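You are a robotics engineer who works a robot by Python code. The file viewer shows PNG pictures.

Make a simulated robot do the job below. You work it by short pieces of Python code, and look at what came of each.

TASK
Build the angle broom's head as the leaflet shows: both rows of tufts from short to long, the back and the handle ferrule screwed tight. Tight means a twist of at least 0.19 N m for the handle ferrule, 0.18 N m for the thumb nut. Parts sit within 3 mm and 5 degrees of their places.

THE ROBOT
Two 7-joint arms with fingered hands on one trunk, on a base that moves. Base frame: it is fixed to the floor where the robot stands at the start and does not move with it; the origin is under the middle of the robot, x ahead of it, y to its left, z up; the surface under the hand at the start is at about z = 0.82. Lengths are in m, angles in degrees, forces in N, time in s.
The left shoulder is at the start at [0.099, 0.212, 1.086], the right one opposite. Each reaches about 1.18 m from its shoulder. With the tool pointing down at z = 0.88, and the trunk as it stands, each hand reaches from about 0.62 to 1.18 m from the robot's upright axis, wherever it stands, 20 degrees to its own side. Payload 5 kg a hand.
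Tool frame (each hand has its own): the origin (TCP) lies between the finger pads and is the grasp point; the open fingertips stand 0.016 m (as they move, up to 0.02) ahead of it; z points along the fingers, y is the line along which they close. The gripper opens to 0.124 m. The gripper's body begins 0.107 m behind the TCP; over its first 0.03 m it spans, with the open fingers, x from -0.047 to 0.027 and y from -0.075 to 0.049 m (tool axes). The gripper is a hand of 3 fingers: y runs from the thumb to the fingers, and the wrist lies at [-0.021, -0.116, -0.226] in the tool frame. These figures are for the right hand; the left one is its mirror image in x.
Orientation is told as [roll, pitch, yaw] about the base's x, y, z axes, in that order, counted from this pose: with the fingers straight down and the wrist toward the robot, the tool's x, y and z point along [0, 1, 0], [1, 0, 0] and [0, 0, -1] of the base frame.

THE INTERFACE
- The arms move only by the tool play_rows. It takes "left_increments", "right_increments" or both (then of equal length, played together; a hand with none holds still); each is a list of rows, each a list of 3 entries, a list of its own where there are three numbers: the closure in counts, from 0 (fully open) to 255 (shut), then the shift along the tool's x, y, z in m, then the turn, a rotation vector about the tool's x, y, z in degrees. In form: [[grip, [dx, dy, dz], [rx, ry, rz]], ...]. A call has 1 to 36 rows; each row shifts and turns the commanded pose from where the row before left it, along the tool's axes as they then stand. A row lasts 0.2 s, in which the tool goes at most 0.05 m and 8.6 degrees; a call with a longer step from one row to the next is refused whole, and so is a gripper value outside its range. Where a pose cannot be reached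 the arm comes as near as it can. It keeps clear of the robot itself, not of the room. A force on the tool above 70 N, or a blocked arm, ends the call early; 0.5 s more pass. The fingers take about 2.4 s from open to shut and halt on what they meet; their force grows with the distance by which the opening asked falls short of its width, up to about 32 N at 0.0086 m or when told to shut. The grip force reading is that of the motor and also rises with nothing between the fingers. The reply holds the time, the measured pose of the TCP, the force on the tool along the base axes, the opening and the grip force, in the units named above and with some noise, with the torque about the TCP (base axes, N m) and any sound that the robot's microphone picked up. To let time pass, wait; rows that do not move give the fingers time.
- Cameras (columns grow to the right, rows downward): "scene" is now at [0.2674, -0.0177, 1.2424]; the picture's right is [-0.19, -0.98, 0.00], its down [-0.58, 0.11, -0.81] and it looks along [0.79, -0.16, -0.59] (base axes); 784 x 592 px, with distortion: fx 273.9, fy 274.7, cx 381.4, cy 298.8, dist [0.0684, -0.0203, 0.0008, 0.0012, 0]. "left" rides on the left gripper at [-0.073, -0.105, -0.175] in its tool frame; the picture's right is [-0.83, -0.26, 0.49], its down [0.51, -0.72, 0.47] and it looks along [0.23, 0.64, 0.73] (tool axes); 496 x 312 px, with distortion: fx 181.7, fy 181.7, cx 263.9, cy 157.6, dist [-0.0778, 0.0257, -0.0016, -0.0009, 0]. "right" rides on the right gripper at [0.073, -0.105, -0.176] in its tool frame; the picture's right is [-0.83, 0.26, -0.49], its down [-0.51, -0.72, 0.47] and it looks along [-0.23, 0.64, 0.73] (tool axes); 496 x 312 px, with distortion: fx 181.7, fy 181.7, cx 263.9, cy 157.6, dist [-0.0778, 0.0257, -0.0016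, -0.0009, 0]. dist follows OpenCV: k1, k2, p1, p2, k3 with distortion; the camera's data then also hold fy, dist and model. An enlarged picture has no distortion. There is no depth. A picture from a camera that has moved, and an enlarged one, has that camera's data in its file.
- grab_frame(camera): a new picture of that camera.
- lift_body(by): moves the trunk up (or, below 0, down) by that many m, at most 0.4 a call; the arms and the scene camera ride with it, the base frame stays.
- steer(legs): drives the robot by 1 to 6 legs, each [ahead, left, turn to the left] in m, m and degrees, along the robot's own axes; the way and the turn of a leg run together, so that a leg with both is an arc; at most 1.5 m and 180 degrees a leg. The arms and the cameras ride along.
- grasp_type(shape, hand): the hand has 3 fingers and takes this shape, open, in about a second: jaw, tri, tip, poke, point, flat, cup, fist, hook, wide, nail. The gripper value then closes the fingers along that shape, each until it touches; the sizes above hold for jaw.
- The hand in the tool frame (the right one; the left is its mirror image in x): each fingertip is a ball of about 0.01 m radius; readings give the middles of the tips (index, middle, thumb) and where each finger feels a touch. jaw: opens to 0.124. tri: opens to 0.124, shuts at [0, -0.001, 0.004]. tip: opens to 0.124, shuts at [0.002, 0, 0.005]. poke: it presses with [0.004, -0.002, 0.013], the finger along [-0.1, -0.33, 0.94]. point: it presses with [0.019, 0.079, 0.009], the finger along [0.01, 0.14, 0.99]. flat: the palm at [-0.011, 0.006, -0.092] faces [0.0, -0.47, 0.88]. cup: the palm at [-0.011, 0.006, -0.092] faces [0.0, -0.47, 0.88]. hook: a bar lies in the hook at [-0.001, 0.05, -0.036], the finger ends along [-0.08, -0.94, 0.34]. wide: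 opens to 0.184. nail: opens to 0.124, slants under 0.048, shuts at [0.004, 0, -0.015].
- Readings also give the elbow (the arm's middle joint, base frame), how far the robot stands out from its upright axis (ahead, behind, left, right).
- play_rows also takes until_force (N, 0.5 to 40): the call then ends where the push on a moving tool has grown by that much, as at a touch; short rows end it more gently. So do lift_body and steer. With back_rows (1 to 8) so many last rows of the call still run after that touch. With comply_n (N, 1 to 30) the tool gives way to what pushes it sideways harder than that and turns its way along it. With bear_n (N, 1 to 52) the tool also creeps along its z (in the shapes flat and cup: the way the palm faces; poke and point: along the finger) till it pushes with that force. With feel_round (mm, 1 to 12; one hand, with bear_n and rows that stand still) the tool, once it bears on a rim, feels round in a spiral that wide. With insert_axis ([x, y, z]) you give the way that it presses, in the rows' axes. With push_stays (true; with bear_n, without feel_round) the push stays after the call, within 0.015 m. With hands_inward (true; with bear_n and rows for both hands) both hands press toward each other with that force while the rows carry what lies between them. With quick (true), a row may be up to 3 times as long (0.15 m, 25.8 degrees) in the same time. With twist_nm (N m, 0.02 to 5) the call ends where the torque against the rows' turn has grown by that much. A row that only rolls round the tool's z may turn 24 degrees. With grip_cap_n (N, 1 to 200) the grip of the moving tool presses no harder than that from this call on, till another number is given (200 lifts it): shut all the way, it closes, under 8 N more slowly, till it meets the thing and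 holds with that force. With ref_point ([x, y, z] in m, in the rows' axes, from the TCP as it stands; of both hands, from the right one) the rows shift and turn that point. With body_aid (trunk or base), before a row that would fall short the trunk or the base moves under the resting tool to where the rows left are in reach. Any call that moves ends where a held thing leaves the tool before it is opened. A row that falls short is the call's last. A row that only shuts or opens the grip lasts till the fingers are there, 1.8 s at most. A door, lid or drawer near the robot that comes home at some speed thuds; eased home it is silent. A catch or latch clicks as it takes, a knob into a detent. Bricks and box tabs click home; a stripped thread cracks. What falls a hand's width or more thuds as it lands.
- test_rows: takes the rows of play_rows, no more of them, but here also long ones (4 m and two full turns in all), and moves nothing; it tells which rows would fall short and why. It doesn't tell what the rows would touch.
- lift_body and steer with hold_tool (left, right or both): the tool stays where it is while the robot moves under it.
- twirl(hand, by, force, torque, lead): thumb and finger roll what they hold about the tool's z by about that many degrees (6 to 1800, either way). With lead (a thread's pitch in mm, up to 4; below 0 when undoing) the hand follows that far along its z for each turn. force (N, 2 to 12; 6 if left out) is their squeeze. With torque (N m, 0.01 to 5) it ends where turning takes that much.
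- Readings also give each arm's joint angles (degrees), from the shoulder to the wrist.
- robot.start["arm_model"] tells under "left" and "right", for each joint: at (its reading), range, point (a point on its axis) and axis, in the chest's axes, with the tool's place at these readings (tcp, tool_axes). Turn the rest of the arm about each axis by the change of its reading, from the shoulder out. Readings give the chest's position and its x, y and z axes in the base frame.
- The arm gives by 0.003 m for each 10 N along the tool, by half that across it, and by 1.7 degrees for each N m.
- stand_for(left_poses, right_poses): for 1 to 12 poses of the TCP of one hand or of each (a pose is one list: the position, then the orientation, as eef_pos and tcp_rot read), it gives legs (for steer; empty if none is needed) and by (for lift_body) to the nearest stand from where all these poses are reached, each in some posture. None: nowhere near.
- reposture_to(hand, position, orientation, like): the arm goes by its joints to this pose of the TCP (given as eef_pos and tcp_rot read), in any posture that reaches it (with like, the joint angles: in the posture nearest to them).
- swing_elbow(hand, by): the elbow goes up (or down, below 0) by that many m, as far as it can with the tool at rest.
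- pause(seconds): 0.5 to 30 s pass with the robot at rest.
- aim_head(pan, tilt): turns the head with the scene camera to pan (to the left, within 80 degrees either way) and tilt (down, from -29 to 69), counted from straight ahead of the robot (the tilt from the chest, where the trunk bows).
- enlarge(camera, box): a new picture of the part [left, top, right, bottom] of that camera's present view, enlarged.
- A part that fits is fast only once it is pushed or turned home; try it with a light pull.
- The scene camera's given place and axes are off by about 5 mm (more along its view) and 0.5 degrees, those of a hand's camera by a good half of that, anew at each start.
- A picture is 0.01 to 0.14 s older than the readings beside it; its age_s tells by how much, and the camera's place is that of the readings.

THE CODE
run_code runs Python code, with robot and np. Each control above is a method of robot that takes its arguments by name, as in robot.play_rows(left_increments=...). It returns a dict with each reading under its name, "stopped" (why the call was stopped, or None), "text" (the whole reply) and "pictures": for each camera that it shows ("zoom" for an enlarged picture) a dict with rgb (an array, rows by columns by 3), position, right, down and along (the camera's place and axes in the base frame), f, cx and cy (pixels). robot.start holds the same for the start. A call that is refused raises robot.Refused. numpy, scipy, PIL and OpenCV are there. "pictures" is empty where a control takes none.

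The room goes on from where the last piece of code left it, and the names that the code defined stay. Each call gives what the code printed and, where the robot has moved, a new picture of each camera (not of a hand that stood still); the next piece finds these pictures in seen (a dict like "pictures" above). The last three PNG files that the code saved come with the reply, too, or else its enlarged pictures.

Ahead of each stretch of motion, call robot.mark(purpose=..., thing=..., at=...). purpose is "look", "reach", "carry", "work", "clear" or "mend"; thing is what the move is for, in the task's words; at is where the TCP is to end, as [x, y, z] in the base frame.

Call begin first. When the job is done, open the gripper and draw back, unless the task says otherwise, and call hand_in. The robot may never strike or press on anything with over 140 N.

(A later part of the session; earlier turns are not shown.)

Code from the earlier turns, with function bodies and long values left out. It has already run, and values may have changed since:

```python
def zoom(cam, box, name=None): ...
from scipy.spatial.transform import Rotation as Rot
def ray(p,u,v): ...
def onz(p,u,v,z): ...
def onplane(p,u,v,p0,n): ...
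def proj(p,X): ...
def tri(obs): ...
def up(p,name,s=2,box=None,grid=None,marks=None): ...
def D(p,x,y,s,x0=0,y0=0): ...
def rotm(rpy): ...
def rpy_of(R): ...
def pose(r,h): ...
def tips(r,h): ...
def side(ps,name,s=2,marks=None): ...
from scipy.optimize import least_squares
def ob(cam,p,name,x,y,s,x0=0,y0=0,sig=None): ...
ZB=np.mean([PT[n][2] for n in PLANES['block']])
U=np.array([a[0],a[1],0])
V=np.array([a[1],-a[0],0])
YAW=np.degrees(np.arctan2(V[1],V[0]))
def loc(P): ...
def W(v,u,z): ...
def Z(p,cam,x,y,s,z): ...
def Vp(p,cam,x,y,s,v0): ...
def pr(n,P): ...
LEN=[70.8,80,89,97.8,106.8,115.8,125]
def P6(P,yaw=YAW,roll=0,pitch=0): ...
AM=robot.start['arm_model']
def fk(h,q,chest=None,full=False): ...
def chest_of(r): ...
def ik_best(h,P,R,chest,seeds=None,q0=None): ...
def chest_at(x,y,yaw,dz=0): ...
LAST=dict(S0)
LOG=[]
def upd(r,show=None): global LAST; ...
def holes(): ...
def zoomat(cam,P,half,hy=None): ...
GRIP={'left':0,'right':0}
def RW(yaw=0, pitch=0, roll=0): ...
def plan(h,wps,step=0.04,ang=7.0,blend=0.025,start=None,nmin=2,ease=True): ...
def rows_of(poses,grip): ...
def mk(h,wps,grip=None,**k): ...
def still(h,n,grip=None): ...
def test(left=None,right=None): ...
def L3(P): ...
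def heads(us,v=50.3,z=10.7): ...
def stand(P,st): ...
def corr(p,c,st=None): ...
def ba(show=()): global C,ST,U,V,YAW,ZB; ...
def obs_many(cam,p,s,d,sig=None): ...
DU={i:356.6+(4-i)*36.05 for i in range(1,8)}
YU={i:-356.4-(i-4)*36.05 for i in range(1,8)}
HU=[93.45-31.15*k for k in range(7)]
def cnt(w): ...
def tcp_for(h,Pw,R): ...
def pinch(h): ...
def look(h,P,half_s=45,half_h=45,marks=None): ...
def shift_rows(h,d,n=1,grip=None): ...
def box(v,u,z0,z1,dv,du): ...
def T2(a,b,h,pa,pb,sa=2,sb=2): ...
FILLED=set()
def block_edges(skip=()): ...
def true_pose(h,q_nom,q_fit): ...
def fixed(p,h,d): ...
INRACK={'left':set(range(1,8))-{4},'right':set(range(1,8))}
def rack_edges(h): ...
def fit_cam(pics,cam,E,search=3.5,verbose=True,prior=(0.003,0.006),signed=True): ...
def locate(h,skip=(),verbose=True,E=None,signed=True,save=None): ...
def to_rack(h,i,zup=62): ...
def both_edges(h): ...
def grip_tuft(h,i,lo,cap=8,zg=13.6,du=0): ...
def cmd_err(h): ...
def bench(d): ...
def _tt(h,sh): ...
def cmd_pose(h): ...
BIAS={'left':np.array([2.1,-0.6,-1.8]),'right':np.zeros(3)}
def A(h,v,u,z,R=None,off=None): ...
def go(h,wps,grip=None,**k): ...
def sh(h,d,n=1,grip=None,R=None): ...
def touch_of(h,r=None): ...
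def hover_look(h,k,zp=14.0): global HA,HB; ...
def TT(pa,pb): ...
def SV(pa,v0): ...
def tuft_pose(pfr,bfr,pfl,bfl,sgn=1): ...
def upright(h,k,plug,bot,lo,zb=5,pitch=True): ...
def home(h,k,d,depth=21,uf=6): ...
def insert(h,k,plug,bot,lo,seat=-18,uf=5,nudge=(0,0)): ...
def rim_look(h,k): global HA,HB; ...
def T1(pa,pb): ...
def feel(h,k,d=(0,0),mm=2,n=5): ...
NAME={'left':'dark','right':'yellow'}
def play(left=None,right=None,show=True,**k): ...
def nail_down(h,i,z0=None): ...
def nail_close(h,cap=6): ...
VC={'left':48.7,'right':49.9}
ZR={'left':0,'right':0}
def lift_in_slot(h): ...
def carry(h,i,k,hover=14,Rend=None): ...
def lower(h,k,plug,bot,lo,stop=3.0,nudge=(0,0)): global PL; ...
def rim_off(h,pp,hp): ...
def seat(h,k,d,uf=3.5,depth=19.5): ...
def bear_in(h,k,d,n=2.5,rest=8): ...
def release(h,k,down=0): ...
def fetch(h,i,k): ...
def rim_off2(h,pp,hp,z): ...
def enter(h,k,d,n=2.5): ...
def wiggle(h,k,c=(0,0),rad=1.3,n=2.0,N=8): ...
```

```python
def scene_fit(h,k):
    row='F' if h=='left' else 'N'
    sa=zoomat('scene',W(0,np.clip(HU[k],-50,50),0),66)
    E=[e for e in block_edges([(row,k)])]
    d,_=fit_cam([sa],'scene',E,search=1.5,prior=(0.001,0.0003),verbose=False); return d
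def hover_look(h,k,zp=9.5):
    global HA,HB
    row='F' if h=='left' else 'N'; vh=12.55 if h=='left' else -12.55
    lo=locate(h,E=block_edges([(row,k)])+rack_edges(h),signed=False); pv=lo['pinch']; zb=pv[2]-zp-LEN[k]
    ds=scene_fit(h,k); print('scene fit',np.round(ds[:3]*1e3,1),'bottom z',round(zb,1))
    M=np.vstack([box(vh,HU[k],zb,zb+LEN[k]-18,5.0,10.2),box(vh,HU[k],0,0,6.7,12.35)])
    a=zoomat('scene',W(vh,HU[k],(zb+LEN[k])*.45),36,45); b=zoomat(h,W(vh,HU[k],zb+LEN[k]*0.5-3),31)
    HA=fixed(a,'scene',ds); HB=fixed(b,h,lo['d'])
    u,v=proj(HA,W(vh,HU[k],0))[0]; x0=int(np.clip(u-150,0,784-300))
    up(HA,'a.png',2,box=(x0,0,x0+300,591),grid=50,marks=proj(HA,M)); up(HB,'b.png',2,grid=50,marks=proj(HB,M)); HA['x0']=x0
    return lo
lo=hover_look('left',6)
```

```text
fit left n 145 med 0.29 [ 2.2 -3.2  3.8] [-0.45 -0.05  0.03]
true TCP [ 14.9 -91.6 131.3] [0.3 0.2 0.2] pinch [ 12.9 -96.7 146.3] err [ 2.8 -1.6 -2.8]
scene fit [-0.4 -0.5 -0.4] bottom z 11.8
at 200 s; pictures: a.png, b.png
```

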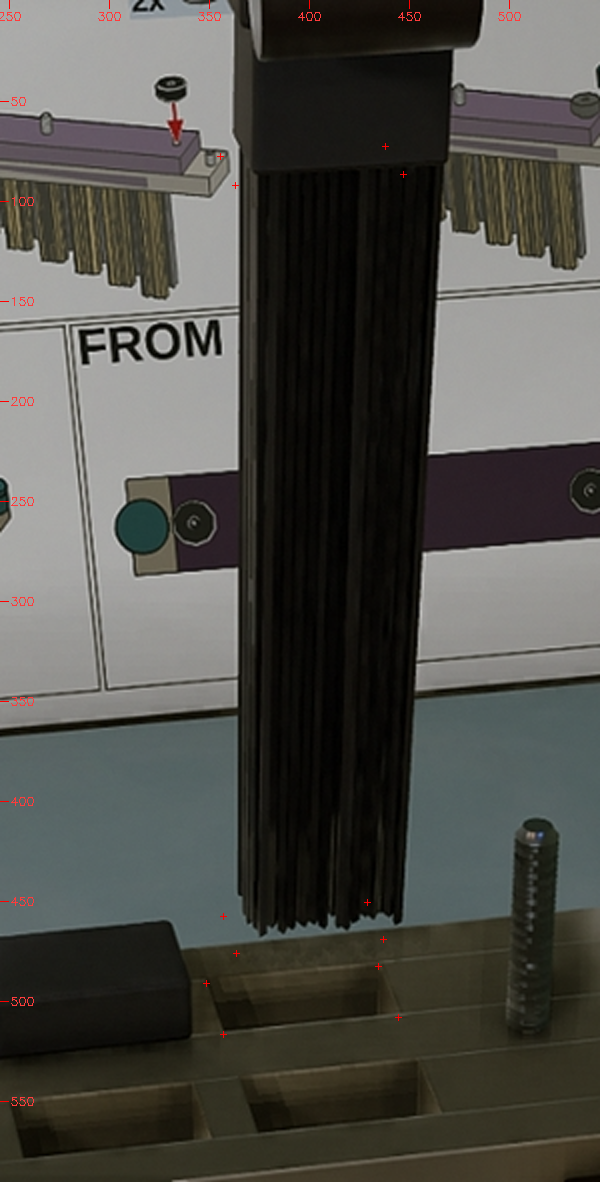

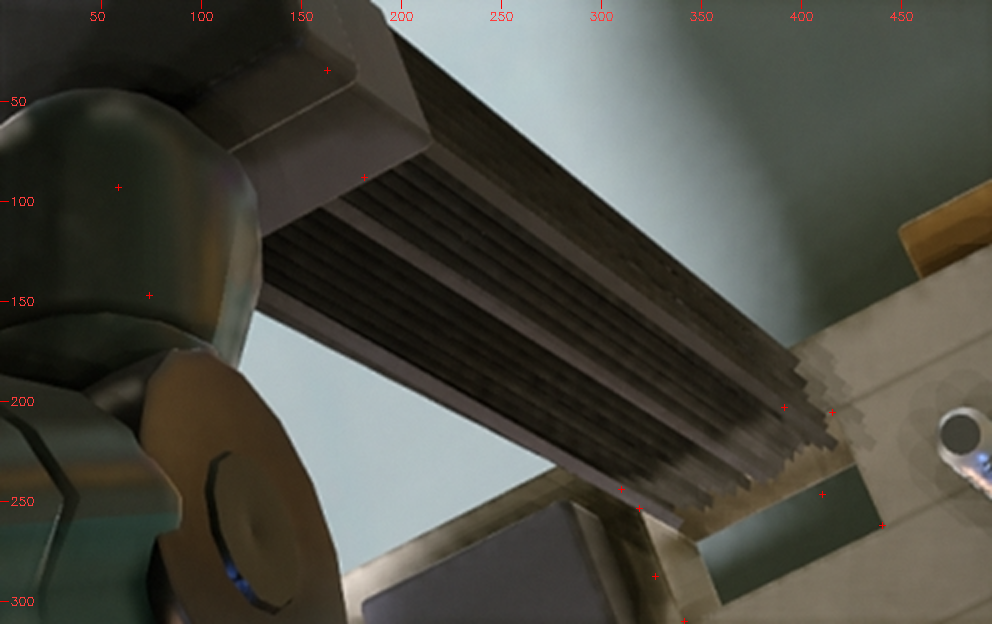

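```python
plug,bot=tuft_pose(((448,161),(432,146)),((402,922),(838,446)),(252,174),(259,935))
def enter2(h,k):
    """from 1.5 mm above the rim: bear down; circle only if the plug does not go in"""
    Pc,Rc=cmd_pose(h); z0=loc(pose(LAST,h)[0])[2]
    F=np.array(LAST[h+'_wrist_force']); c=np.array([F@V,F@U]); c=np.where(np.abs(c)>0.9,np.clip(c*0.6,-1,1),0)
    robot.mark(purpose='work',thing=NAME[h]+' tuft %d'%(k+1),at=L3(Pc-[0,0,.02]))
    play(sh(h,(c[0],c[1],0),2,R=Rc)+still(h,4),bear_n=2.5)
    s=z0-loc(pose(LAST,h)[0])[2]; F=np.array(LOG[-1].get(h+'_mean force',[0,0,0])); print('sank',round(s,1))
    for it in range(2):
        if s>4.8 and LAST[h+'_wrist_force'][2]<1.8: break
        c=np.clip(np.array([F@V,F@U])*0.6,-1,1)
        s+=wiggle(h,k,c,rad=1.3+0.5*it); F=np.array(LOG[-1].get(h+'_mean force',[0,0,0]))
    return s
if lower('left',6,plug,bot,lo,stop=2,nudge=(0.7,-0.7)):
    s=enter2('left',6)
lo=rim_look('left',6)
```

```text
plug [ 12.9  -97.35 120.15] bot [ 16.1  -97.2   11.95] err 1.2 0.2 roll 0.1 pitch 1.7 w 24.3 20.2
  > left_touch: [[-0.0043, 0.007, -0.0122], -, [-0.0034, -0.0098, -0.0142]]
left loc [ 12.5 -88.2  16.9] rpy [-0.2  1.7 -0.1] F [0.3, -0.5, 0.9] M [0.05, 0.02, 0.0] w 0.0105 gf 6.4 t 203.9
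  > left_touch: [[-0.0039, 0.007, -0.0131], -, [-0.0033, -0.0106, -0.0139]]
cmd-meas [-0.6  1.1 -0.8]
left loc [ 12.4 -86.2  15.2] rpy [-0.2  1.6 -0.1] F [0.7, 2.3, 3.1] M [-0.02, -0.03, -0.04] w 0.0112 gf 5.7 t 205.3
  > left_mean force: [0.0, 1.2, 1.87]
  > left_touch: [[-0.0026, 0.007, -0.0112], -, [-0.0036, -0.0098, -0.0139]]
sank 1.7
left loc [ 12.2 -85.8  15.3] rpy [-0.2  1.7 -0.1] F [-0.4, -0.1, 0.9] M [-0.03, -0.02, -0.01] w 0.0111 gf 6.7 t 207.8
  > left_mean force: [0.2, 0.86, 2.02]
  > left_touch: [[-0.0035, 0.0068, -0.0114], -, [-0.0026, -0.0103, -0.0136]]
sank -0.1
left loc [ 11.2 -86.2   7.1] rpy [-0.2  1.7 -0.1] F [0.0, 0.3, -0.2] M [0.0, 0.01, -0.01] w 0.0103 gf 6.0 t 210.3
  > left_mean force: [-0.11, 0.22, -0.8]
  > left_touch: [[-0.0026, 0.007, -0.0111], -, [-0.0035, -0.0107, -0.0139]]
sank 8.2
at 210 s; pictures: scene, left, a.png, b.png
```

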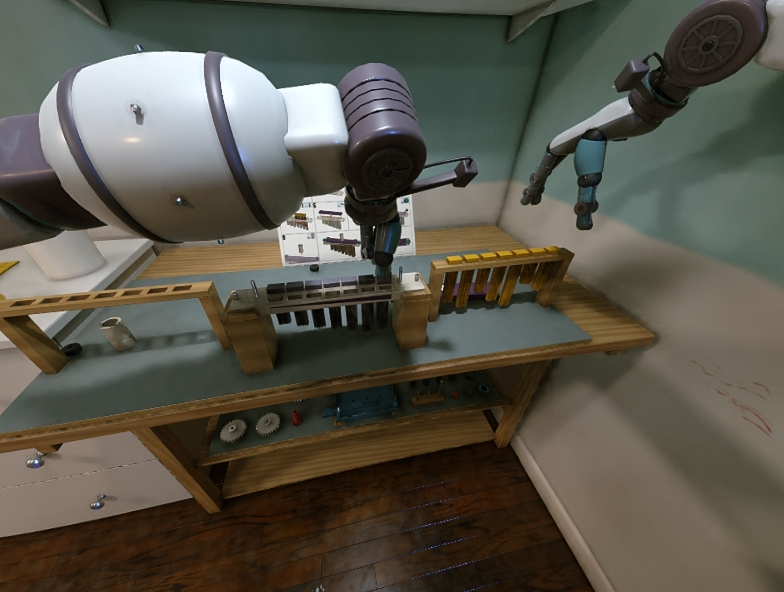

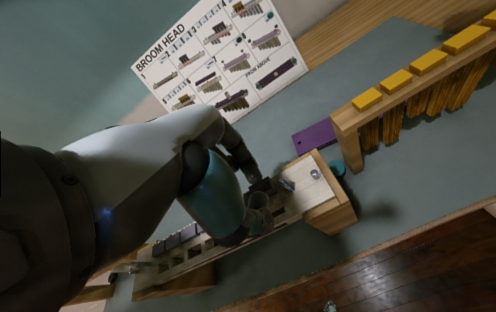

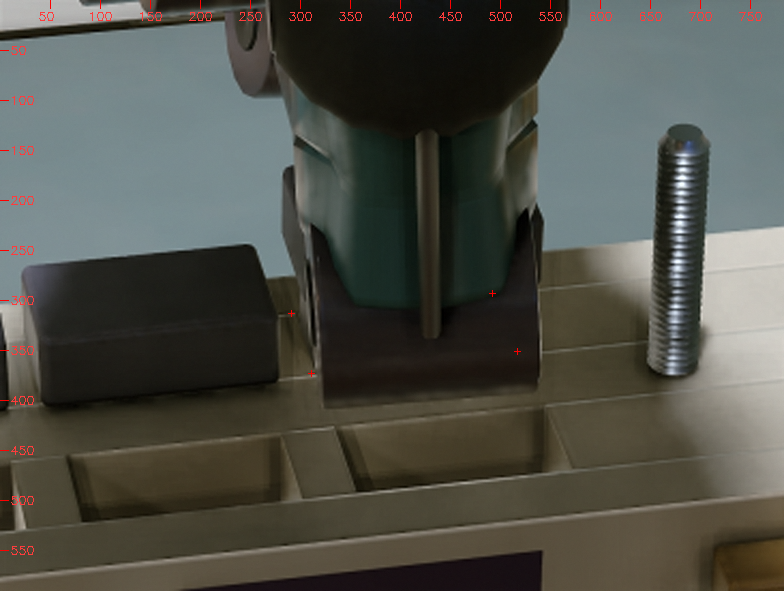

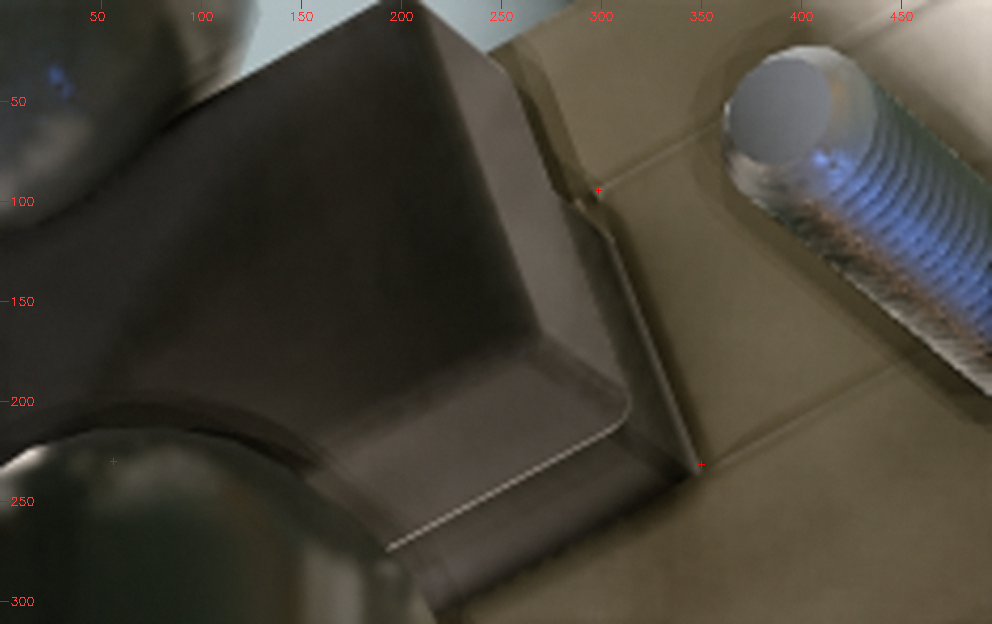

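```python
release('left',6,8.5)
upd(robot.grasp_type(shape='nail',hand='right')); GRIP['right']=0
Pc,Rc=cmd_pose('left'); P1=Pc.copy(); P1[2]=ZB+0.07
PK=W(90,400,95)
robot.mark(purpose='reach',thing='yellow tuft 1',at=L3(W(49.9,YU[6]-4.1,-3)))
rl=rows_of(plan('left',[(P1,RW()),(PK,None)],start=(Pc,Rc),step=0.042,blend=0.02),GRIP['left'])
rr_=go('right',[(W(49.9,YU[6]-4.1,22),RW())],grip=cnt(21),step=0.006)
play(rl,rr_)
lo=locate('right',E=both_edges('right'),signed=False)
print(LAST['right_fingertips'],LAST['right_elbow'])
z1=zoomat('scene',W(0,0,-30),110); up(z1,'c.png',1)
a,b=look('right',W(50,YU[6],15),35,35,marks=np.vstack([tips(LAST,'right'),heads([YU[6]],49.8,10.5)]))
```

```text
> left_mean force: [-0.29, 0.08, 0.24]
left loc [ 91.7 400.4  95. ] rpy [-0.2  0.  -0.1] F [0.5, 0.2, -0.3] M [-0.01, -0.01, -0.02] w 0.0213 gf 0.1 t 219.3
right loc [  49.3 -433.    21.7] rpy [ 0.1  0.1 -0.2] F [-0.1, -0.1, -0.6] M [0.0, 0.02, -0.03] w 0.0215 gf 0.1 t 219.3
fit right n 174 med 0.3 [-3.3 -0.5  4.4] [-0.1  -0.2   0.09]
true TCP [  51.  -430.5   16.5] [ 0.3  0.3 -0.2] pinch [  50.  -426.5   32.2] err [ 1.7  2.5 -5.2]
[[0.0055, 0.0191, -0.0139], [-0.0125, -0.0035, -0.0557], [0.0026, -0.0214, -0.0173]] [-0.0104, -0.6636, 1.295]
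at 219 s; pictures: scene, right, left, c.png, a.png, b.png
```

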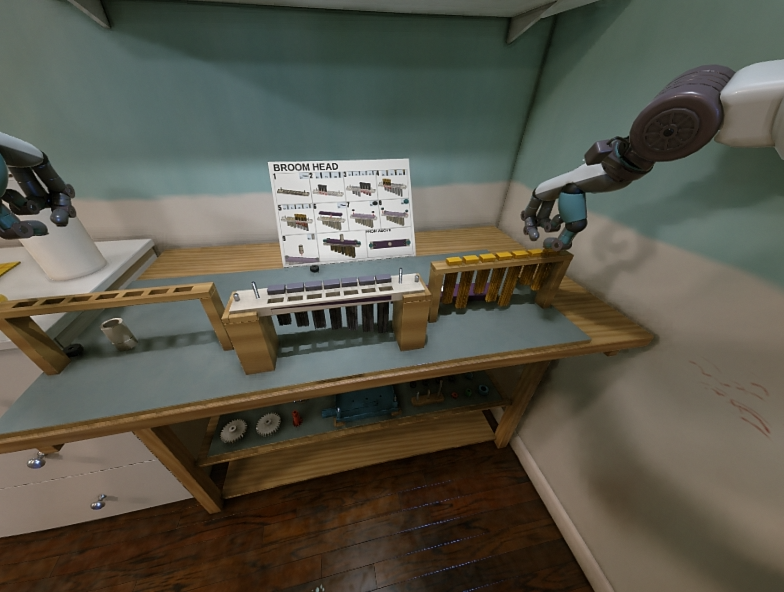

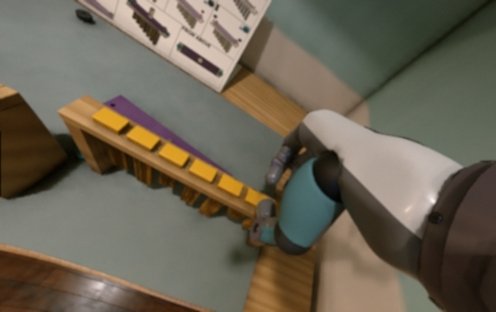

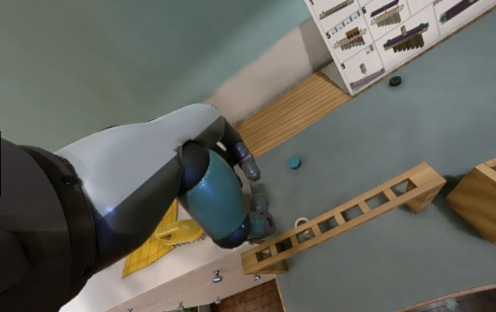

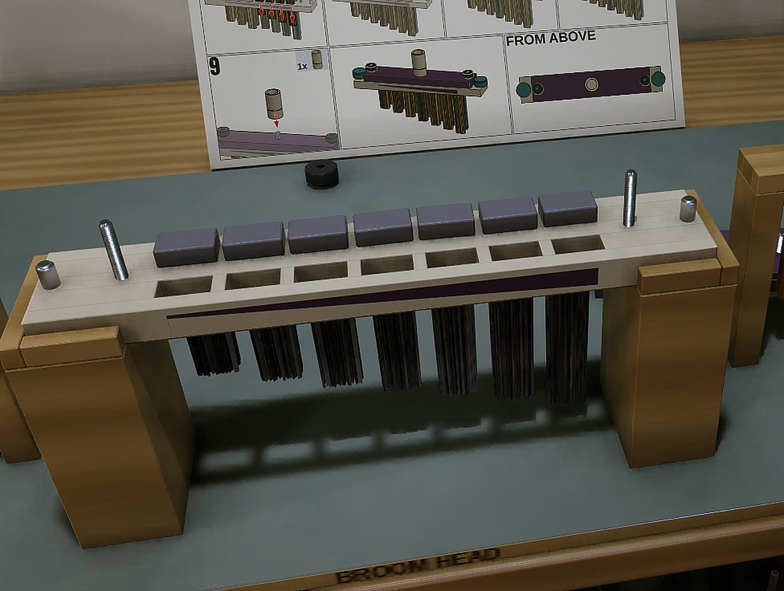

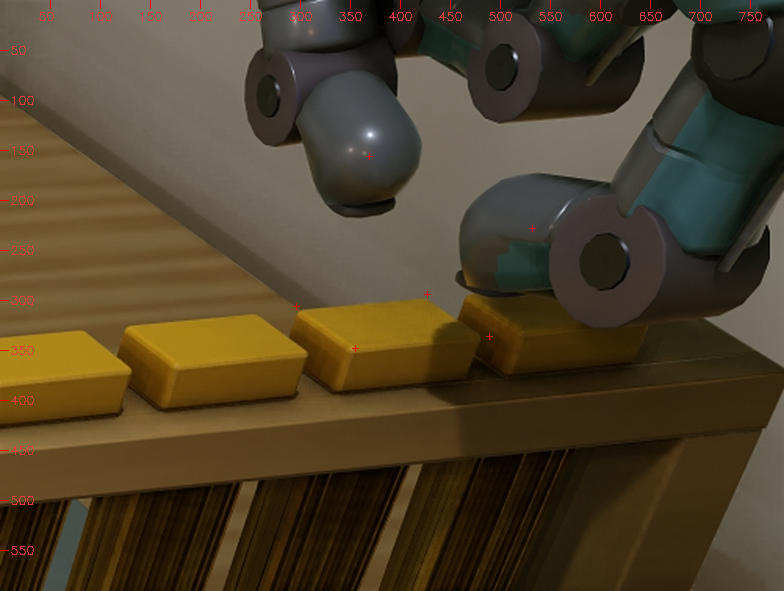

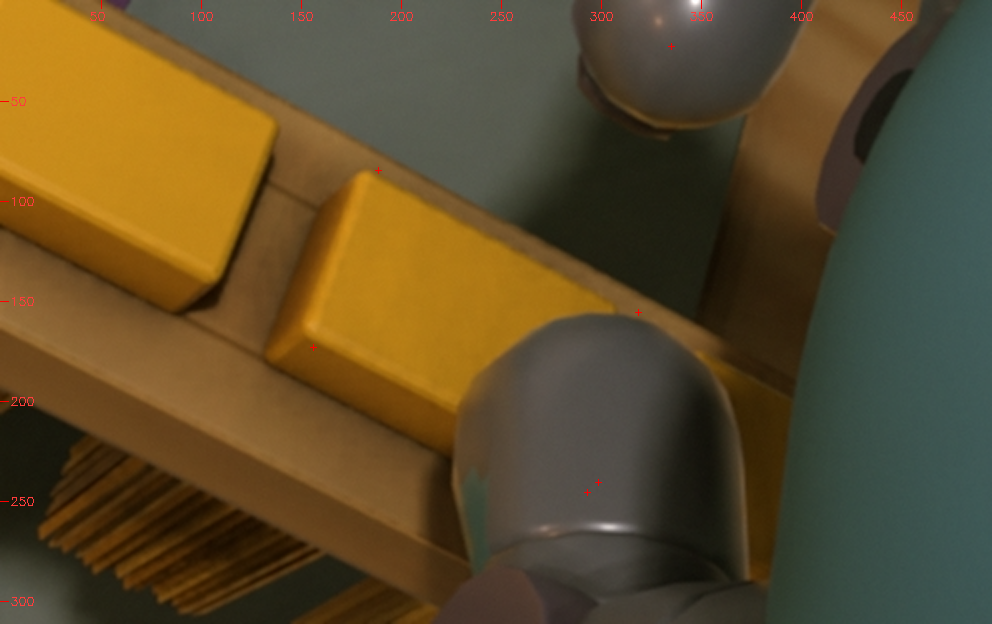

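```python
BIAS['right']=np.array([0.5,0.0,-1.0]); VC['right']=50.3; ZR['right']=0
def fetch(h,i,k,direct=False):
    us=DU if h=='left' else YU; s=1 if h=='left' else -1
    T=W(VC[h],us[i]+s*4.1-BIAS[h][1],2.0+ZR[h])
    Pc,Rc=cmd_pose(h); P1=Pc.copy(); P1[2]=max(Pc[2],ZB+0.055); P2=T.copy(); P2[2]=ZB+0.055
    robot.mark(purpose='reach',thing=NAME[h]+' tuft %d'%(k+1),at=L3(T-[0,0,.006]))
    pl=plan(h,([] if direct else [(P1,Rc),(P2,RW())])+[(T+[0,0,.012],RW())],start=(Pc,Rc),step=0.035,blend=0.018)
    play(rows_of(pl,cnt(21)),show=False)
    play(sh(h,(0,0,-12),3)+sh(h,(0,0,-10),5),until_force=2.0)
    z=loc(pose(LAST,h)[0])[2]-ZR[h]
    if not -7<z<-0.5: print('unexpected height'); return False
    nail_close(h)
    t=LOG[-1].get(h+'_touch')
    if not(t and t[0] and t[2] and 0.0105<LAST[h+'_grip_width']<0.016): print('grip?'); return False
    robot.mark(purpose='carry',thing=NAME[h]+' tuft %d'%(k+1),at=L3(A(h,12.55*s,HU[k],10)))
    lift_in_slot(h)
    t=LOG[-1].get(h+'_touch')
    if not(t and t[0] and t[2] and 0.0105<LAST[h+'_grip_width']<0.016): print('grip??'); return False
    carry(h,i,k,hover=16); return True
if fetch('right',6,0,direct=True): lo=hover_look('right',0)
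```

```text
left loc [ 91.5 399.3  65.1] rpy [ 0.  -0.1 -0. ] F [0.9, 1.1, 0.2] M [0.0, 0.0, -0.01] w 0.0213 gf 0.1 t 222.0
unexpected height
at 222 s; pictures: scene, left
```

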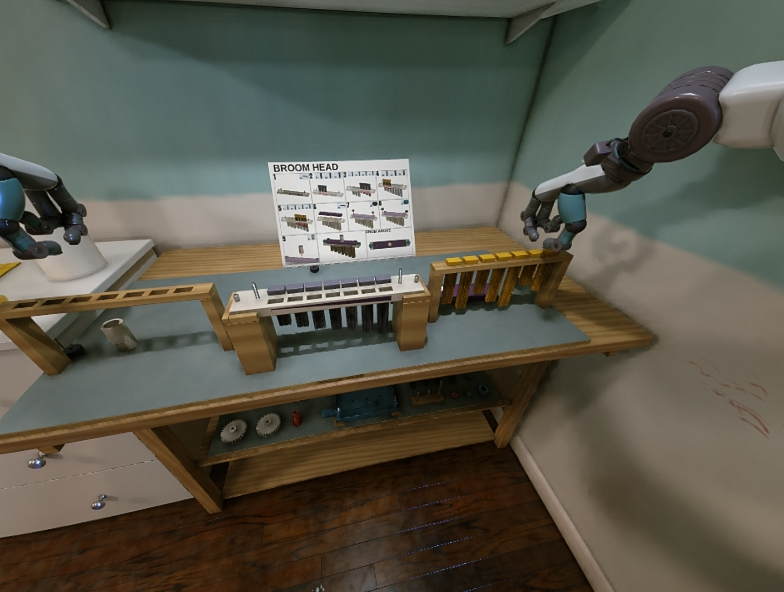

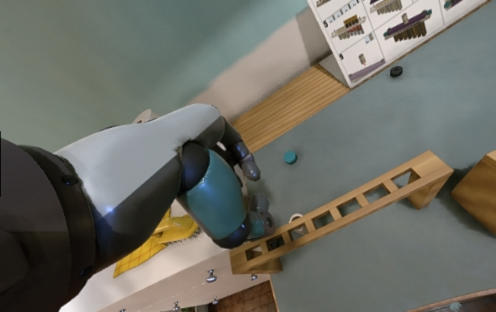

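```python
play2=play
def play(h,rows,**k):
    assert h in ('left','right'); return play2(**{h:rows},**k)
def nail_close(h,cap=6):
    play(h,still(h,3,255),bear_n=3,grip_cap_n=cap)
def lift_in_slot(h):
    Fv=np.array(LOG[-1].get(h+'_mean force',LAST[h+'_wrist_force'])); dv=np.clip(Fv@V*0.3,-1.5,1.5); du=np.clip(Fv@U*0.3,-1.5,1.5)
    play(h,sh(h,(dv,du,3),1)+sh(h,(0,0,4),1)+sh(h,(0,0,24),3)); print(LAST[h+'_fingertips'])
def carry(h,i,k,hover=14,Rend=None):
    vh=12.55 if h=='left' else -12.55; s=1 if h=='left' else -1
    Pc,Rc=cmd_pose(h); off=np.array([-0.0042*s,-0.0008,-0.016]); zt=10.5+LEN[k]; Rend=RW() if Rend is None else Rend
    P1=Pc.copy(); P1[2]=A(h,0,0,zt+54,off=off)[2]
    P2=A(h,vh,HU[k],zt+54,Rend,off=off); P3=A(h,vh,HU[k],zt+hover,Rend,off=off)
    robot.mark(purpose='carry',thing=NAME[h]+' tuft %d'%(k+1),at=L3(A(h,vh,HU[k],20,off=off)))
    INRACK[h].discard(i)
    Pm=Pc.copy(); Pm[2]=A(h,0,0,zt+32,off=off)[2]
    up1=plan(h,[(Pm,Rc)],start=(Pc,Rc),step=0.026)
    rest=plan(h,[(P1,Rc),(P2,Rend),(P3,None)],start=up1[-1],step=0.03,blend=[0.02,0.018])
    play(h,rows_of(up1+rest[1:],GRIP[h])+still(h,1))
def fetch(h,i,k,direct=False):
    us=DU if h=='left' else YU; s=1 if h=='left' else -1
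    T=W(VC[h],us[i]+s*4.1-BIAS[h][1],2.0+ZR[h])
    Pc,Rc=cmd_pose(h); P1=Pc.copy(); P1[2]=max(Pc[2],ZB+0.055); P2=T.copy(); P2[2]=ZB+0.055
    robot.mark(purpose='reach',thing=NAME[h]+' tuft %d'%(k+1),at=L3(T-[0,0,.006]))
    pl=plan(h,([] if direct else [(P1,Rc),(P2,RW())])+[(T+[0,0,.012],RW())],start=(Pc,Rc),step=0.035,blend=0.018)
    play(h,rows_of(pl,cnt(21)),show=False)
    play(h,sh(h,(0,0,-12),3)+sh(h,(0,0,-10),5),until_force=2.0)
    z=loc(pose(LAST,h)[0])[2]-ZR[h]
    if not -7<z<-0.5: print('unexpected height'); return False
    nail_close(h)
    t=LOG[-1].get(h+'_touch')
    if not(t and t[0] and t[2] and 0.0105<LAST[h+'_grip_width']<0.016): print('grip?'); return False
    robot.mark(purpose='carry',thing=NAME[h]+' tuft %d'%(k+1),at=L3(A(h,12.55*s,HU[k],20)))
    lift_in_slot(h)
    t=LOG[-1].get(h+'_touch')
    if not(t and t[0] and t[2] and 0.0100<LAST[h+'_grip_width']<0.016): print('grip??'); return False
    carry(h,i,k,hover=16); return True
def lower(h,k,plug,bot,lo,stop=3.0,nudge=(0,0)):
    vh=12.55 if h=='left' else -12.55
    Pc,Rc=cmd_pose(h); Pm,Rm=pose(LAST,h); e=lo['err']
    B=W(*bot)-e; G=W(*plug)-e; ax=(B-G); Ln=np.linalg.norm(ax); ax/=Ln
    c=np.cross(ax,[0,0,-1.]); rv=c/np.linalg.norm(c)*np.arcsin(np.linalg.norm(c))
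    dR=Rot.from_rotvec(rv).as_matrix(); L=Ln*1e3
    def at(zb,dv=0,du=0): return W(vh+dv,HU[k]+du,zb)-e+dR@(Pm-B),dR@Rm
    robot.mark(purpose='carry',thing=NAME[h]+' tuft %d'%(k+1),at=L3(at(-L-8)[0]))
    a=plan(h,[at(bot[2]-2),at(3),at(-9)],start=(Pc,Rc),step=0.0049,ang=2.5,blend=0.002,ease=False)
    r=play(h,rows_of(a,GRIP[h]),until_force=2.5,show=False)
    if r['stopped']: return False
    b=plan(h,[at(-L+stop,*nudge)],start=a[-1],step=0.011,blend=0)
    play(h,rows_of(b,GRIP[h])+still(h,1)); return True
def wiggle(h,k,c=(0,0),rad=1.3,n=2.0,N=8):
    Pc,Rc=cmd_pose(h); c=np.array(c,float); z0=loc(pose(LAST,h)[0])[2]
    a0=np.arctan2(c[1],c[0]) if np.any(c) else 0
    pts=[np.zeros(2)]+[c+rad*(1-0.3*j/N)*np.array([np.cos(a0+j*2*np.pi/N),np.sin(a0+j*2*np.pi/N)]) for j in range(N)]+[c]
    rows=sum([sh(h,(*(pts[j+1]-pts[j]),0),1,R=Rc) for j in range(len(pts)-1)],[])
    robot.mark(purpose='work',thing=NAME[h]+' tuft %d'%(k+1),at=L3(Pc-[0,0,.008]))
    play(h,rows+still(h,2),bear_n=n); s=z0-loc(pose(LAST,h)[0])[2]; print('sank',round(s,1)); return s
def release(h,k,down=0):
    FILLED.add(('F' if h=='left' else 'N',k)); Pc,Rc=cmd_pose(h)
    robot.mark(purpose='clear',thing=NAME[h]+' tuft %d'%(k+1),at=L3(Pc))
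    play(h,(sh(h,(0,0,-down),2,R=Rc) if down>0.5 else [])+still(h,2,cnt(21)),show=False)
for n in ['grip_tuft','insert','home','feel','seat','bear_in','enter','enter2','nail_down']: globals().pop(n,None)
if fetch('right',6,0,direct=True): lo=hover_look('right',0)
```

```text
right loc [  49.3 -431.1   -2.7] rpy [ 0.1  0.1 -0.2] F [0.0, 0.7, 1.5] M [0.01, -0.03, 0.01] w 0.0215 gf 0.1 t 224.9
STOPPED: stopped in row 8 (right hand): the force on the tool changed by as much as was asked; the commanded pose now lies on the row's line, as far along as the tool got
  > right_touch: [[0.0107, 0.015, -0.0049], -, -]
right loc [  49.7 -431.6   -4.7] rpy [ 0.2  0.1 -0.2] F [0.7, -0.6, 2.6] M [0.02, -0.06, -0.06] w 0.0142 gf 6.2 t 226.9
  > right_mean force: [0.12, -0.36, 2.88]
  > right_touch: [[0.0056, 0.0091, -0.011], -, [0.0025, -0.0089, -0.0154]]
right loc [  51.2 -432.1   25.7] rpy [ 0.1  0.1 -0.2] F [-0.4, 0.8, -0.5] M [-0.01, 0.0, -0.02] w 0.0132 gf 6.1 t 228.4
  > right_touch: [[0.0048, 0.0077, -0.0144], -, [0.0033, -0.0098, -0.0147]]
[[0.0051, 0.0157, -0.0149], [-0.0139, -0.0021, -0.0711], [0.0023, -0.0181, -0.0174]]
right loc [ -6.   24.9 122.7] rpy [ 0.1  0.  -0.1] F [0.1, -0.4, -0.3] M [-0.01, -0.01, 0.01] w 0.0132 gf 5.0 t 233.3
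  > right_touch: [[0.0044, 0.0085, -0.014], -, [0.0029, -0.0088, -0.0152]]
  > right hand out of reach, approached as far as the arm can: row 21 (row 21: joint 2 at its end (1 is at the shoulder); short by 0.005 m and 0.0 degrees)
fit right n 141 med 0.28 [ 0.5 -5.3 -0.5] [-0.77 -0.17 -0.33]
true TCP [ -4.9  26.3 124.8] [-0.2  0.8 -0.2] pinch [ -5.8  30.1 140.9] err [1.1 1.4 2.1]
scene fit [-0.9 -0.3  1.2] bottom z 60.6
at 233 s; pictures: scene, right, a.png, b.png
```

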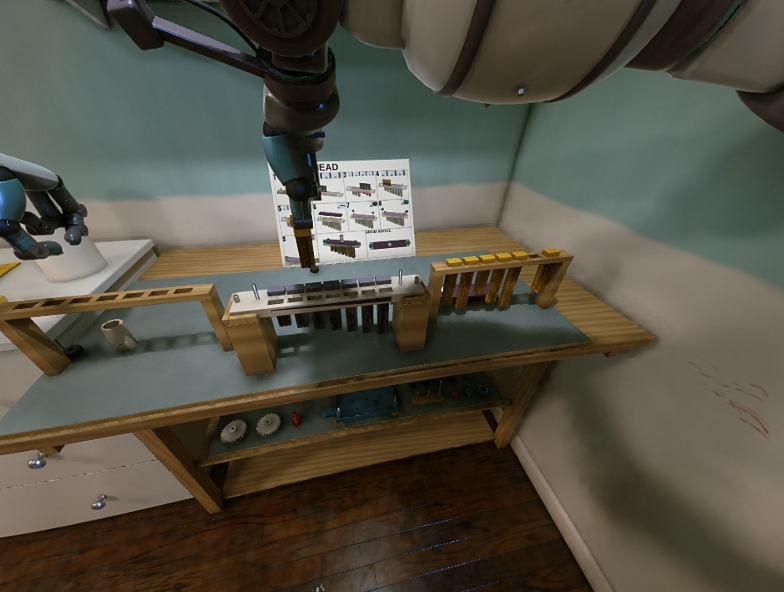

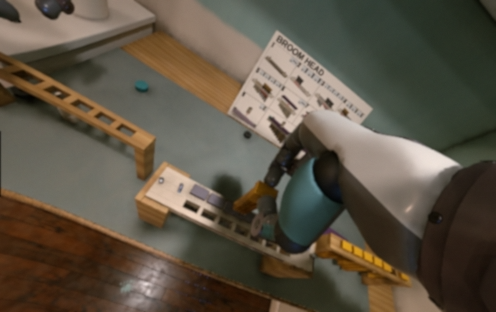

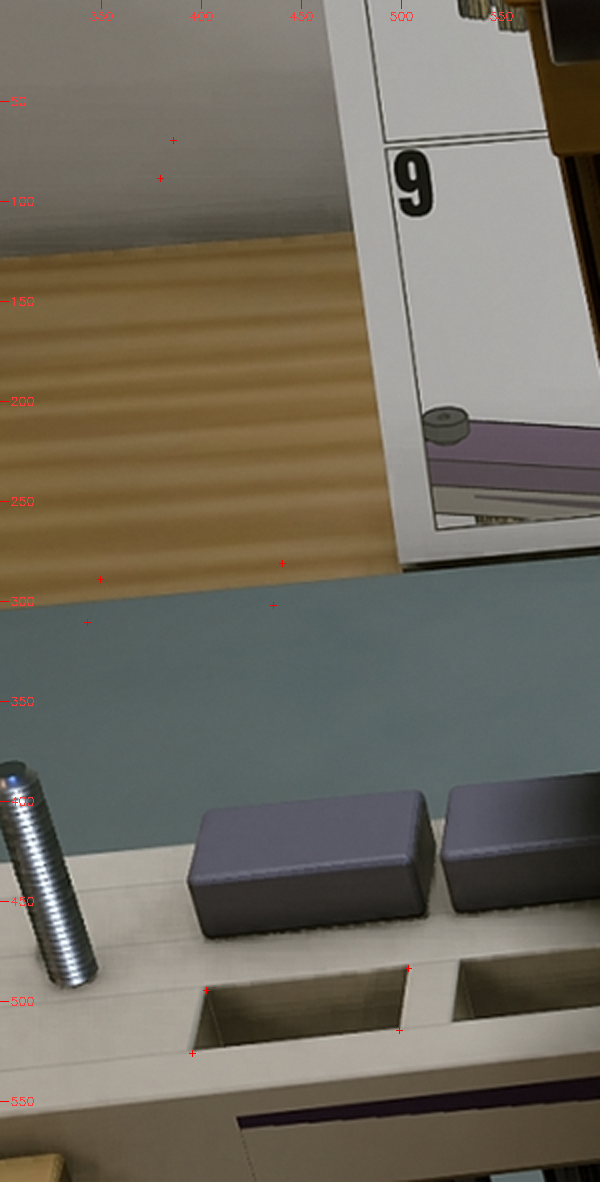

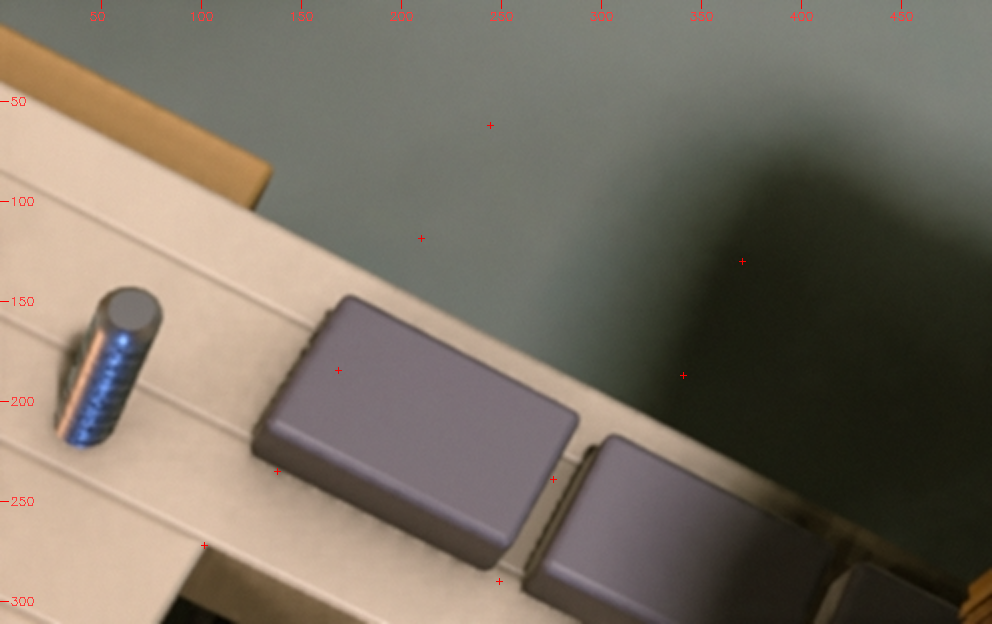

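```python
print(LAST['right_joint angles'],LAST['right_elbow'],LAST['left_joint angles'],LAST['left_elbow'])
ch=chest_of(LAST)
def ik_near(h,P,R,q0,ez=None,chest=None):
    chest=chest or chest_of(LAST); rg=np.array(AM[h]['range']); q0=np.array(q0,float)
    def f(q):
        p,r,pts,_=fk(h,q,chest,True)
        return np.concatenate([(p-P)*1000,Rot.from_matrix(r@R.T).as_rotvec()*300,[0 if ez is None else (pts[3][2]-ez)*300],(q-q0)*0.002])
    o=least_squares(f,np.clip(q0,rg[:,0]+.5,rg[:,1]-.5),bounds=(rg[:,0],rg[:,1]))
    return o.x,np.linalg.norm(o.fun[:6]),np.min(np.minimum(o.x-rg[:,0],rg[:,1]-o.x)),fk(h,o.x,chest,True)[2][3]
for nm,P in [('now',pose(LAST,'right')[0]),('hole1 hi',W(-12.5,89,120)),('hole1 lo',W(-12.5,89,5)),('hole7 hi',W(-12.5,-97,175)),('rack7',W(50,-469,-4)),('rack hi',W(50,-400,175))]:
    q=LAST['right_joint angles']
    for ez in [1.4,1.3,1.2,1.1,1.0]:
        q,e,m,el=ik_near('right',P,RW(),q,ez); print(nm,ez,np.round(q),round(e,1),round(m),np.round(el,2))
```

```text
[-27.0, 146.6, 89.9, 116.2, 79.9, -88.6, 82.9] [0.2789, -0.5148, 1.2801] [132.3, 68.5, -76.0, 106.3, 75.1, -78.9, 38.0] [0.257, 0.586, 1.1215]
now 1.4 [-11. 147.  72. 117.  87. -74.  84.] 10.4 0 [ 0.22 -0.51  1.36]
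now 1.3 [-23. 147.  86. 116.  82. -85.  83.] 0.0 0 [ 0.27 -0.51  1.3 ]
now 1.2 [-38. 147. 103. 117.  74. -98.  80.] 4.3 0 [ 0.31 -0.52  1.21]
now 1.1 [ -47.  147.  112.  118.   70. -103.   78.] 17.0 0 [ 0.32 -0.52  1.15]
now 1.0 [ -52.  147.  118.  119.   67. -106.   76.] 29.4 0 [ 0.32 -0.52  1.12]
hole1 hi 1.4 [-19. 147.  81. 119.  83. -76.  87.] 48.4 0 [ 0.25 -0.51  1.32]
hole1 hi 1.3 [-26. 147.  88. 118.  80. -82.  86.] 45.3 0 [ 0.28 -0.51  1.29]
hole1 hi 1.2 [-33. 147.  96. 118.  76. -88.  85.] 46.5 0 [ 0.3  -0.52  1.24]
hole1 hi 1.1 [-40. 147. 103. 119.  73. -93.  84.] 52.1 0 [ 0.31 -0.52  1.2 ]
hole1 hi 1.0 [-45. 147. 109. 120.  70. -96.  82.] 60.0 0 [ 0.32 -0.52  1.16]
hole1 lo 1.4 [-26. 147.  75. 124.  72. -72.  94.] 50.6 0 [ 0.28 -0.51  1.28]
hole1 lo 1.3 [-32. 147.  82. 123.  70. -78.  93.] 44.4 0 [ 0.3  -0.52  1.24]
hole1 lo 1.2 [-39. 147.  89. 123.  67. -84.  91.] 41.3 0 [ 0.31 -0.52  1.19]
hole1 lo 1.1 [-47. 147.  97. 123.  63. -90.  88.] 43.3 0 [ 0.32 -0.52  1.14]
hole1 lo 1.0 [-54. 147. 104. 124.  60. -94.  85.] 49.5 0 [ 0.33 -0.52  1.1 ]
hole7 hi 1.4 [  5. 138.  58. 118.  97. -67.  70.] 0.0 9 [ 0.11 -0.56  1.4 ]
hole7 hi 1.3 [-16. 133.  83. 118.  88. -84.  71.] 0.0 14 [ 0.17 -0.59  1.3 ]
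hole7 hi 1.2 [ -38.  135.  109.  118.   79. -100.   69.] 0.0 12 [ 0.24 -0.59  1.2 ]
hole7 hi 1.1 [ -54.  142.  130.  118.   70. -115.   65.] 1.1 0 [ 0.29 -0.56  1.11]
hole7 hi 1.0 [ -58.  142.  134.  119.   68. -115.   63.] 14.0 0 [ 0.29 -0.56  1.08]
rack7 1.4 [ 21. 135.  -5. 108. 113. -23.  25.] 0.0 12 [ 0.02 -0.59  1.4 ]
rack7 1.3 [ 19. 118.  10. 108.  94. -40.  32.] 0.0 29 [-0.02 -0.66  1.3 ]
rack7 1.2 [  6. 106.  33. 108.  85. -55.  32.] 0.0 36 [-0.02 -0.7   1.2 ]
rack7 1.1 [-50. 100.  99. 108.  77. -69.  30.] 0.0 16 [-0.01 -0.71  1.1 ]
rack7 1.0 [-66. 101. 117. 108.  75. -72.  29.] 1.8 0 [-0.   -0.71  1.08]
rack hi 1.4 [ 26. 131.  15. 103. 114. -49.  27.] 0.0 16 [-0.02 -0.6   1.4 ]
rack hi 1.3 [ 14. 118.  40. 103.  99. -65.  33.] 0.0 29 [ 0.   -0.66  1.3 ]
rack hi 1.2 [-18. 110.  81. 103.  88. -81.  34.] 0.0 34 [ 0.04 -0.69  1.2 ]
rack hi 1.1 [-57. 114. 130. 103.  76. -97.  31.] 0.0 9 [ 0.1  -0.68  1.1 ]
rack hi 1.0 [ -66.  120.  145.  103.   70. -104.   29.] 1.8 0 [ 0.14 -0.67  1.06]
at 233 s; pictures: none, as the robot has not moved
```

```python
q0=np.array(LAST['right_joint angles'])
off=np.array([0.0042,-0.0008,-0.016])
Pt=A('right',-12.55,HU[0],10.5+LEN[0]+75,off=off)
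for ez in [1.1,1.2,1.3]:
    q1,e,m,el=ik_near('right',Pt,RW(),[130,30,-70,120,70,-95,80],ez); print(ez,np.round(q1),round(e,1),round(m),el)
    for t in np.linspace(0,1,9):
        p,r,pts,_=fk('right',q0+(q1-q0)*t,ch,True); print('   ',np.round(loc(p)),np.round(rpy_of(r)-[0,0,YAW]),np.round(pts[3],2),np.round(loc(p+r@[0,0,0.07])))
```

```text
1.1 [ 128.   19.  -60.  112.   63. -115.   78.] 3.9 0 [ 0.3797 -0.4214  1.1225]
    [ -6.  24. 122.] [ 0. -0. -0.] [ 0.28 -0.52  1.28] [-5. 24. 52.]
    [  35. -213.  195.] [ -3.  -9. -23.] [ 0.13 -0.6   1.32] [  43. -221.  126.]
    [  -9. -424.  220.] [  2.  -9. -44.] [-0.   -0.67  1.28] [   1. -429.  151.]
    [ -64. -548.  164.] [  9.  -0. -56.] [-0.09 -0.71  1.18] [ -54. -543.   95.]
    [ -66. -557.   69.] [ 15.  12. -57.] [-0.08 -0.71  1.05] [ -58. -535.    3.]
    [ -13. -454.    8.] [ 21.  20. -47.] [ 0.02 -0.69  0.95] [ -11. -421.  -54.]
    [  42. -278.   20.] [ 23.  20. -30.] [ 0.16 -0.63  0.93] [  36. -243.  -41.]
    [ 44. -80.  82.] [ 17.  13. -13.] [ 0.3  -0.54  0.99] [ 35. -57.  16.]
    [-11.  89. 139.] [ 0. -0.  0.] [ 0.38 -0.42  1.12] [-11.  89.  69.]
1.2 [ 139.   23.  -72.  111.   72. -105.   82.] 0.0 10 [ 0.3539 -0.4477  1.2   ]
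    [ -6.  24. 122.] [ 0. -0. -0.] [ 0.28 -0.52  1.28] [-5. 24. 52.]
    [  34. -209.  195.] [ -3.  -8. -23.] [ 0.13 -0.6   1.33] [  42. -216.  126.]
    [  -8. -415.  223.] [  4.  -8. -44.] [-0.01 -0.66  1.29] [   3. -418.  154.]
    [ -57. -533.  170.] [ 13.   1. -55.] [-0.09 -0.7   1.19] [ -46. -524.  102.]
    [ -52. -533.   83.] [ 20.  13. -55.] [-0.08 -0.71  1.06] [ -42. -507.   19.]
    [   2. -422.   34.] [ 26.  21. -43.] [ 0.02 -0.69  0.98] [   6. -384.  -25.]
    [  47. -242.   53.] [ 27.  20. -26.] [ 0.16 -0.64  0.97] [  42. -203.   -6.]
    [ 38. -53. 106.] [ 19.  12. -11.] [ 0.29 -0.56  1.06] [ 28. -28.  41.]
    [-12.  89. 141.] [ 0. -0.  0.] [ 0.35 -0.45  1.2 ] [-12.  89.  71.]
1.3 [154.  25. -89. 111.  82. -90.  86.] 0.0 16 [ 0.3063 -0.4583  1.3   ]
    [ -6.  24. 122.] [ 0. -0. -0.] [ 0.28 -0.52  1.28] [-5. 24. 52.]
    [  33. -207.  196.] [ -2.  -8. -23.] [ 0.12 -0.6   1.34] [  41. -213.  127.]
    [  -7. -410.  225.] [  6.  -7. -43.] [-0.02 -0.66  1.3 ] [   4. -410.  156.]
    [ -50. -518.  173.] [ 17.   3. -53.] [-0.1 -0.7  1.2] [ -35. -503.  106.]
    [ -33. -500.   95.] [ 27.  15. -50.] [-0.08 -0.71  1.07] [ -20. -467.   34.]
    [  22. -369.   64.] [ 34.  21. -35.] [ 0.03 -0.7   1.  ] [  28. -325.   10.]
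    [  50. -181.   92.] [ 34.  19. -18.] [ 0.17 -0.65  1.03] [  45. -138.   37.]
    [ 25.  -8. 130.] [22. 11. -6.] [ 0.28 -0.57  1.14] [15. 19. 66.]
    [-12.  89. 141.] [-0. -0.  0.] [ 0.31 -0.46  1.3 ] [-12.  89.  71.]
at 233 s; pictures: none, as the robot has not moved
```

```python
def chest_moved(dx,dy,dyaw):
    cp,cR=chest_of(LAST); bx,by,hd=-0.1315,-0.0105,-7.6
    Rz=Rot.from_euler('z',dyaw,degrees=True).as_matrix(); Rh=Rot.from_euler('z',hd,degrees=True).as_matrix(); b=np.array([bx,by,0])
    return b+Rh@np.array([dx,dy,0])+Rz@(cp-b),Rz@cR
def best_margin(h,P,R,q0,chest):
    b=(-99,None)
    for ez in (1.15,1.25,1.35):
        q,e,m,el=ik_near(h,P,R,q0,ez,chest); s=m if e<1 else -e
        if s>b[0]: b=(s,q)
    return int(b[0])
RPs=[W(-12.5,89,120),W(-12.5,89,5),W(-12.5,-97,175),W(50,-469,-4),W(50,-400,175),W(0,0,30),W(0,-122,30),W(128,-275,-125)]
LPs=[W(0,122,30),W(0,0,70),W(0,-122,30),W(318,47,-130),W(90,414,-100),W(260,375,-130)]
for mv in [(0,0.15,0),(0,0.2,0),(0,0,15),(0,0,20),(0,0.08,10),(0,0.1,12),(-0.05,0.08,10)]:
    c=chest_moved(*mv)
    print(mv,[best_margin('right',P,RW(),[-10,135,70,116,85,-75,70],c) for P in RPs],[best_margin('left',P,RW(),[130,45,-70,115,70,-95,70],c) for P in LPs])
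```

```text
(0, 0.15, 0) [11, 12, 25, 48, 36, 17, 19, 35] [21, 23, 23, 27, 28, 32]
(0, 0.2, 0) [17, 15, 27, 48, 37, 17, 21, 37] [22, 22, 17, 21, 28, 33]
(0, 0, 15) [10, 11, 19, 0, 35, 14, 10, 28] [27, 23, 23, 19, 31, 34]
(0, 0, 20) [16, 13, 17, 0, 32, 11, 8, 27] [28, 24, 18, 10, 32, 34]
(0, 0.08, 10) [14, 14, 20, 0, 37, 13, 13, 34] [22, 24, 20, 19, 31, 33]
(0, 0.1, 12) [18, 12, 20, 0, 36, 12, 12, 34] [22, 24, 15, 13, 32, 34]
(-0.05, 0.08, 10) [13, 15, 27, 36, 38, 20, 20, 40] [25, 23, 19, 7, 32, 34]
at 233 s; pictures: none, as the robot has not moved
```

```python
robot.mark(purpose='carry',thing='yellow tuft 1',at=L3(A('right',-12.55,HU[0],20)))
r=upd(robot.steer(legs=[[0,0.165,0]],hold_tool='both'),['left','right'])
print(r['robot x, y, heading'],r['right_joint angles'],r['right_elbow'],r.get('right_touch'))
off=np.array([0.0042,-0.0008,-0.016]); zt=10.5+LEN[0]
rows=go('right',[(A('right',-12.55,HU[0],zt+52,off=off),RW()),(A('right',-12.55,HU[0],zt+17,off=off),None)],step=0.025,blend=0.018)
t=robot.test_rows(right_increments=rows)['text']; print(t)
if t.startswith('every'):
    play('right',rows+still('right',1)); lo=hover_look('right',0)
```

```text
left loc [ 90.2 405.1  65.9] rpy [-0.1 -0.1  0.2] F [-0.3, 0.8, -0.4] M [0.03, 0.0, 0.02] w 0.0213 gf 0.0 t 237.1
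right loc [ -5.6  31.  121.8] rpy [-0.1  0.1  0.3] F [0.4, 0.3, 1.0] M [-0.02, 0.03, -0.01] w 0.0132 gf 5.8 t 237.1
[-0.1077, 0.1567, -7.5] [-26.4, 126.7, 89.6, 121.7, 80.9, -86.0, 68.6] [0.1927, -0.4624, 1.231] [[0.0053, 0.008, -0.0143], None, [0.003, -0.0085, -0.0147]]
every row is in reach
right fingertips at the last pose, as now bent (base frame): [[0.553, -0.023, 1.069], [0.532, -0.038, 1.125], [0.519, -0.021, 1.071]]
right loc [-11.4  88.5  83.5] rpy [-0.1  0.1  0.3] F [-0.7, 0.5, 0.0] M [-0.03, 0.02, -0.02] w 0.0132 gf 6.1 t 238.8
  > right_touch: [[0.0046, 0.0079, -0.0136], -, [0.0031, -0.0094, -0.0147]]
fit right n 43 med 0.27 [-0.1 -0.  -2.8] [-0.11  0.04 -0.12]
true TCP [-13.5  88.9  85.5] [-0.2  0.2  0.3] pinch [-14.6  92.6 101.7] err [-2.1  0.3  2. ]
scene fit [-1.3  0.1 -0.8] bottom z 21.4
at 239 s; pictures: scene, right, left, a.png, b.png
```

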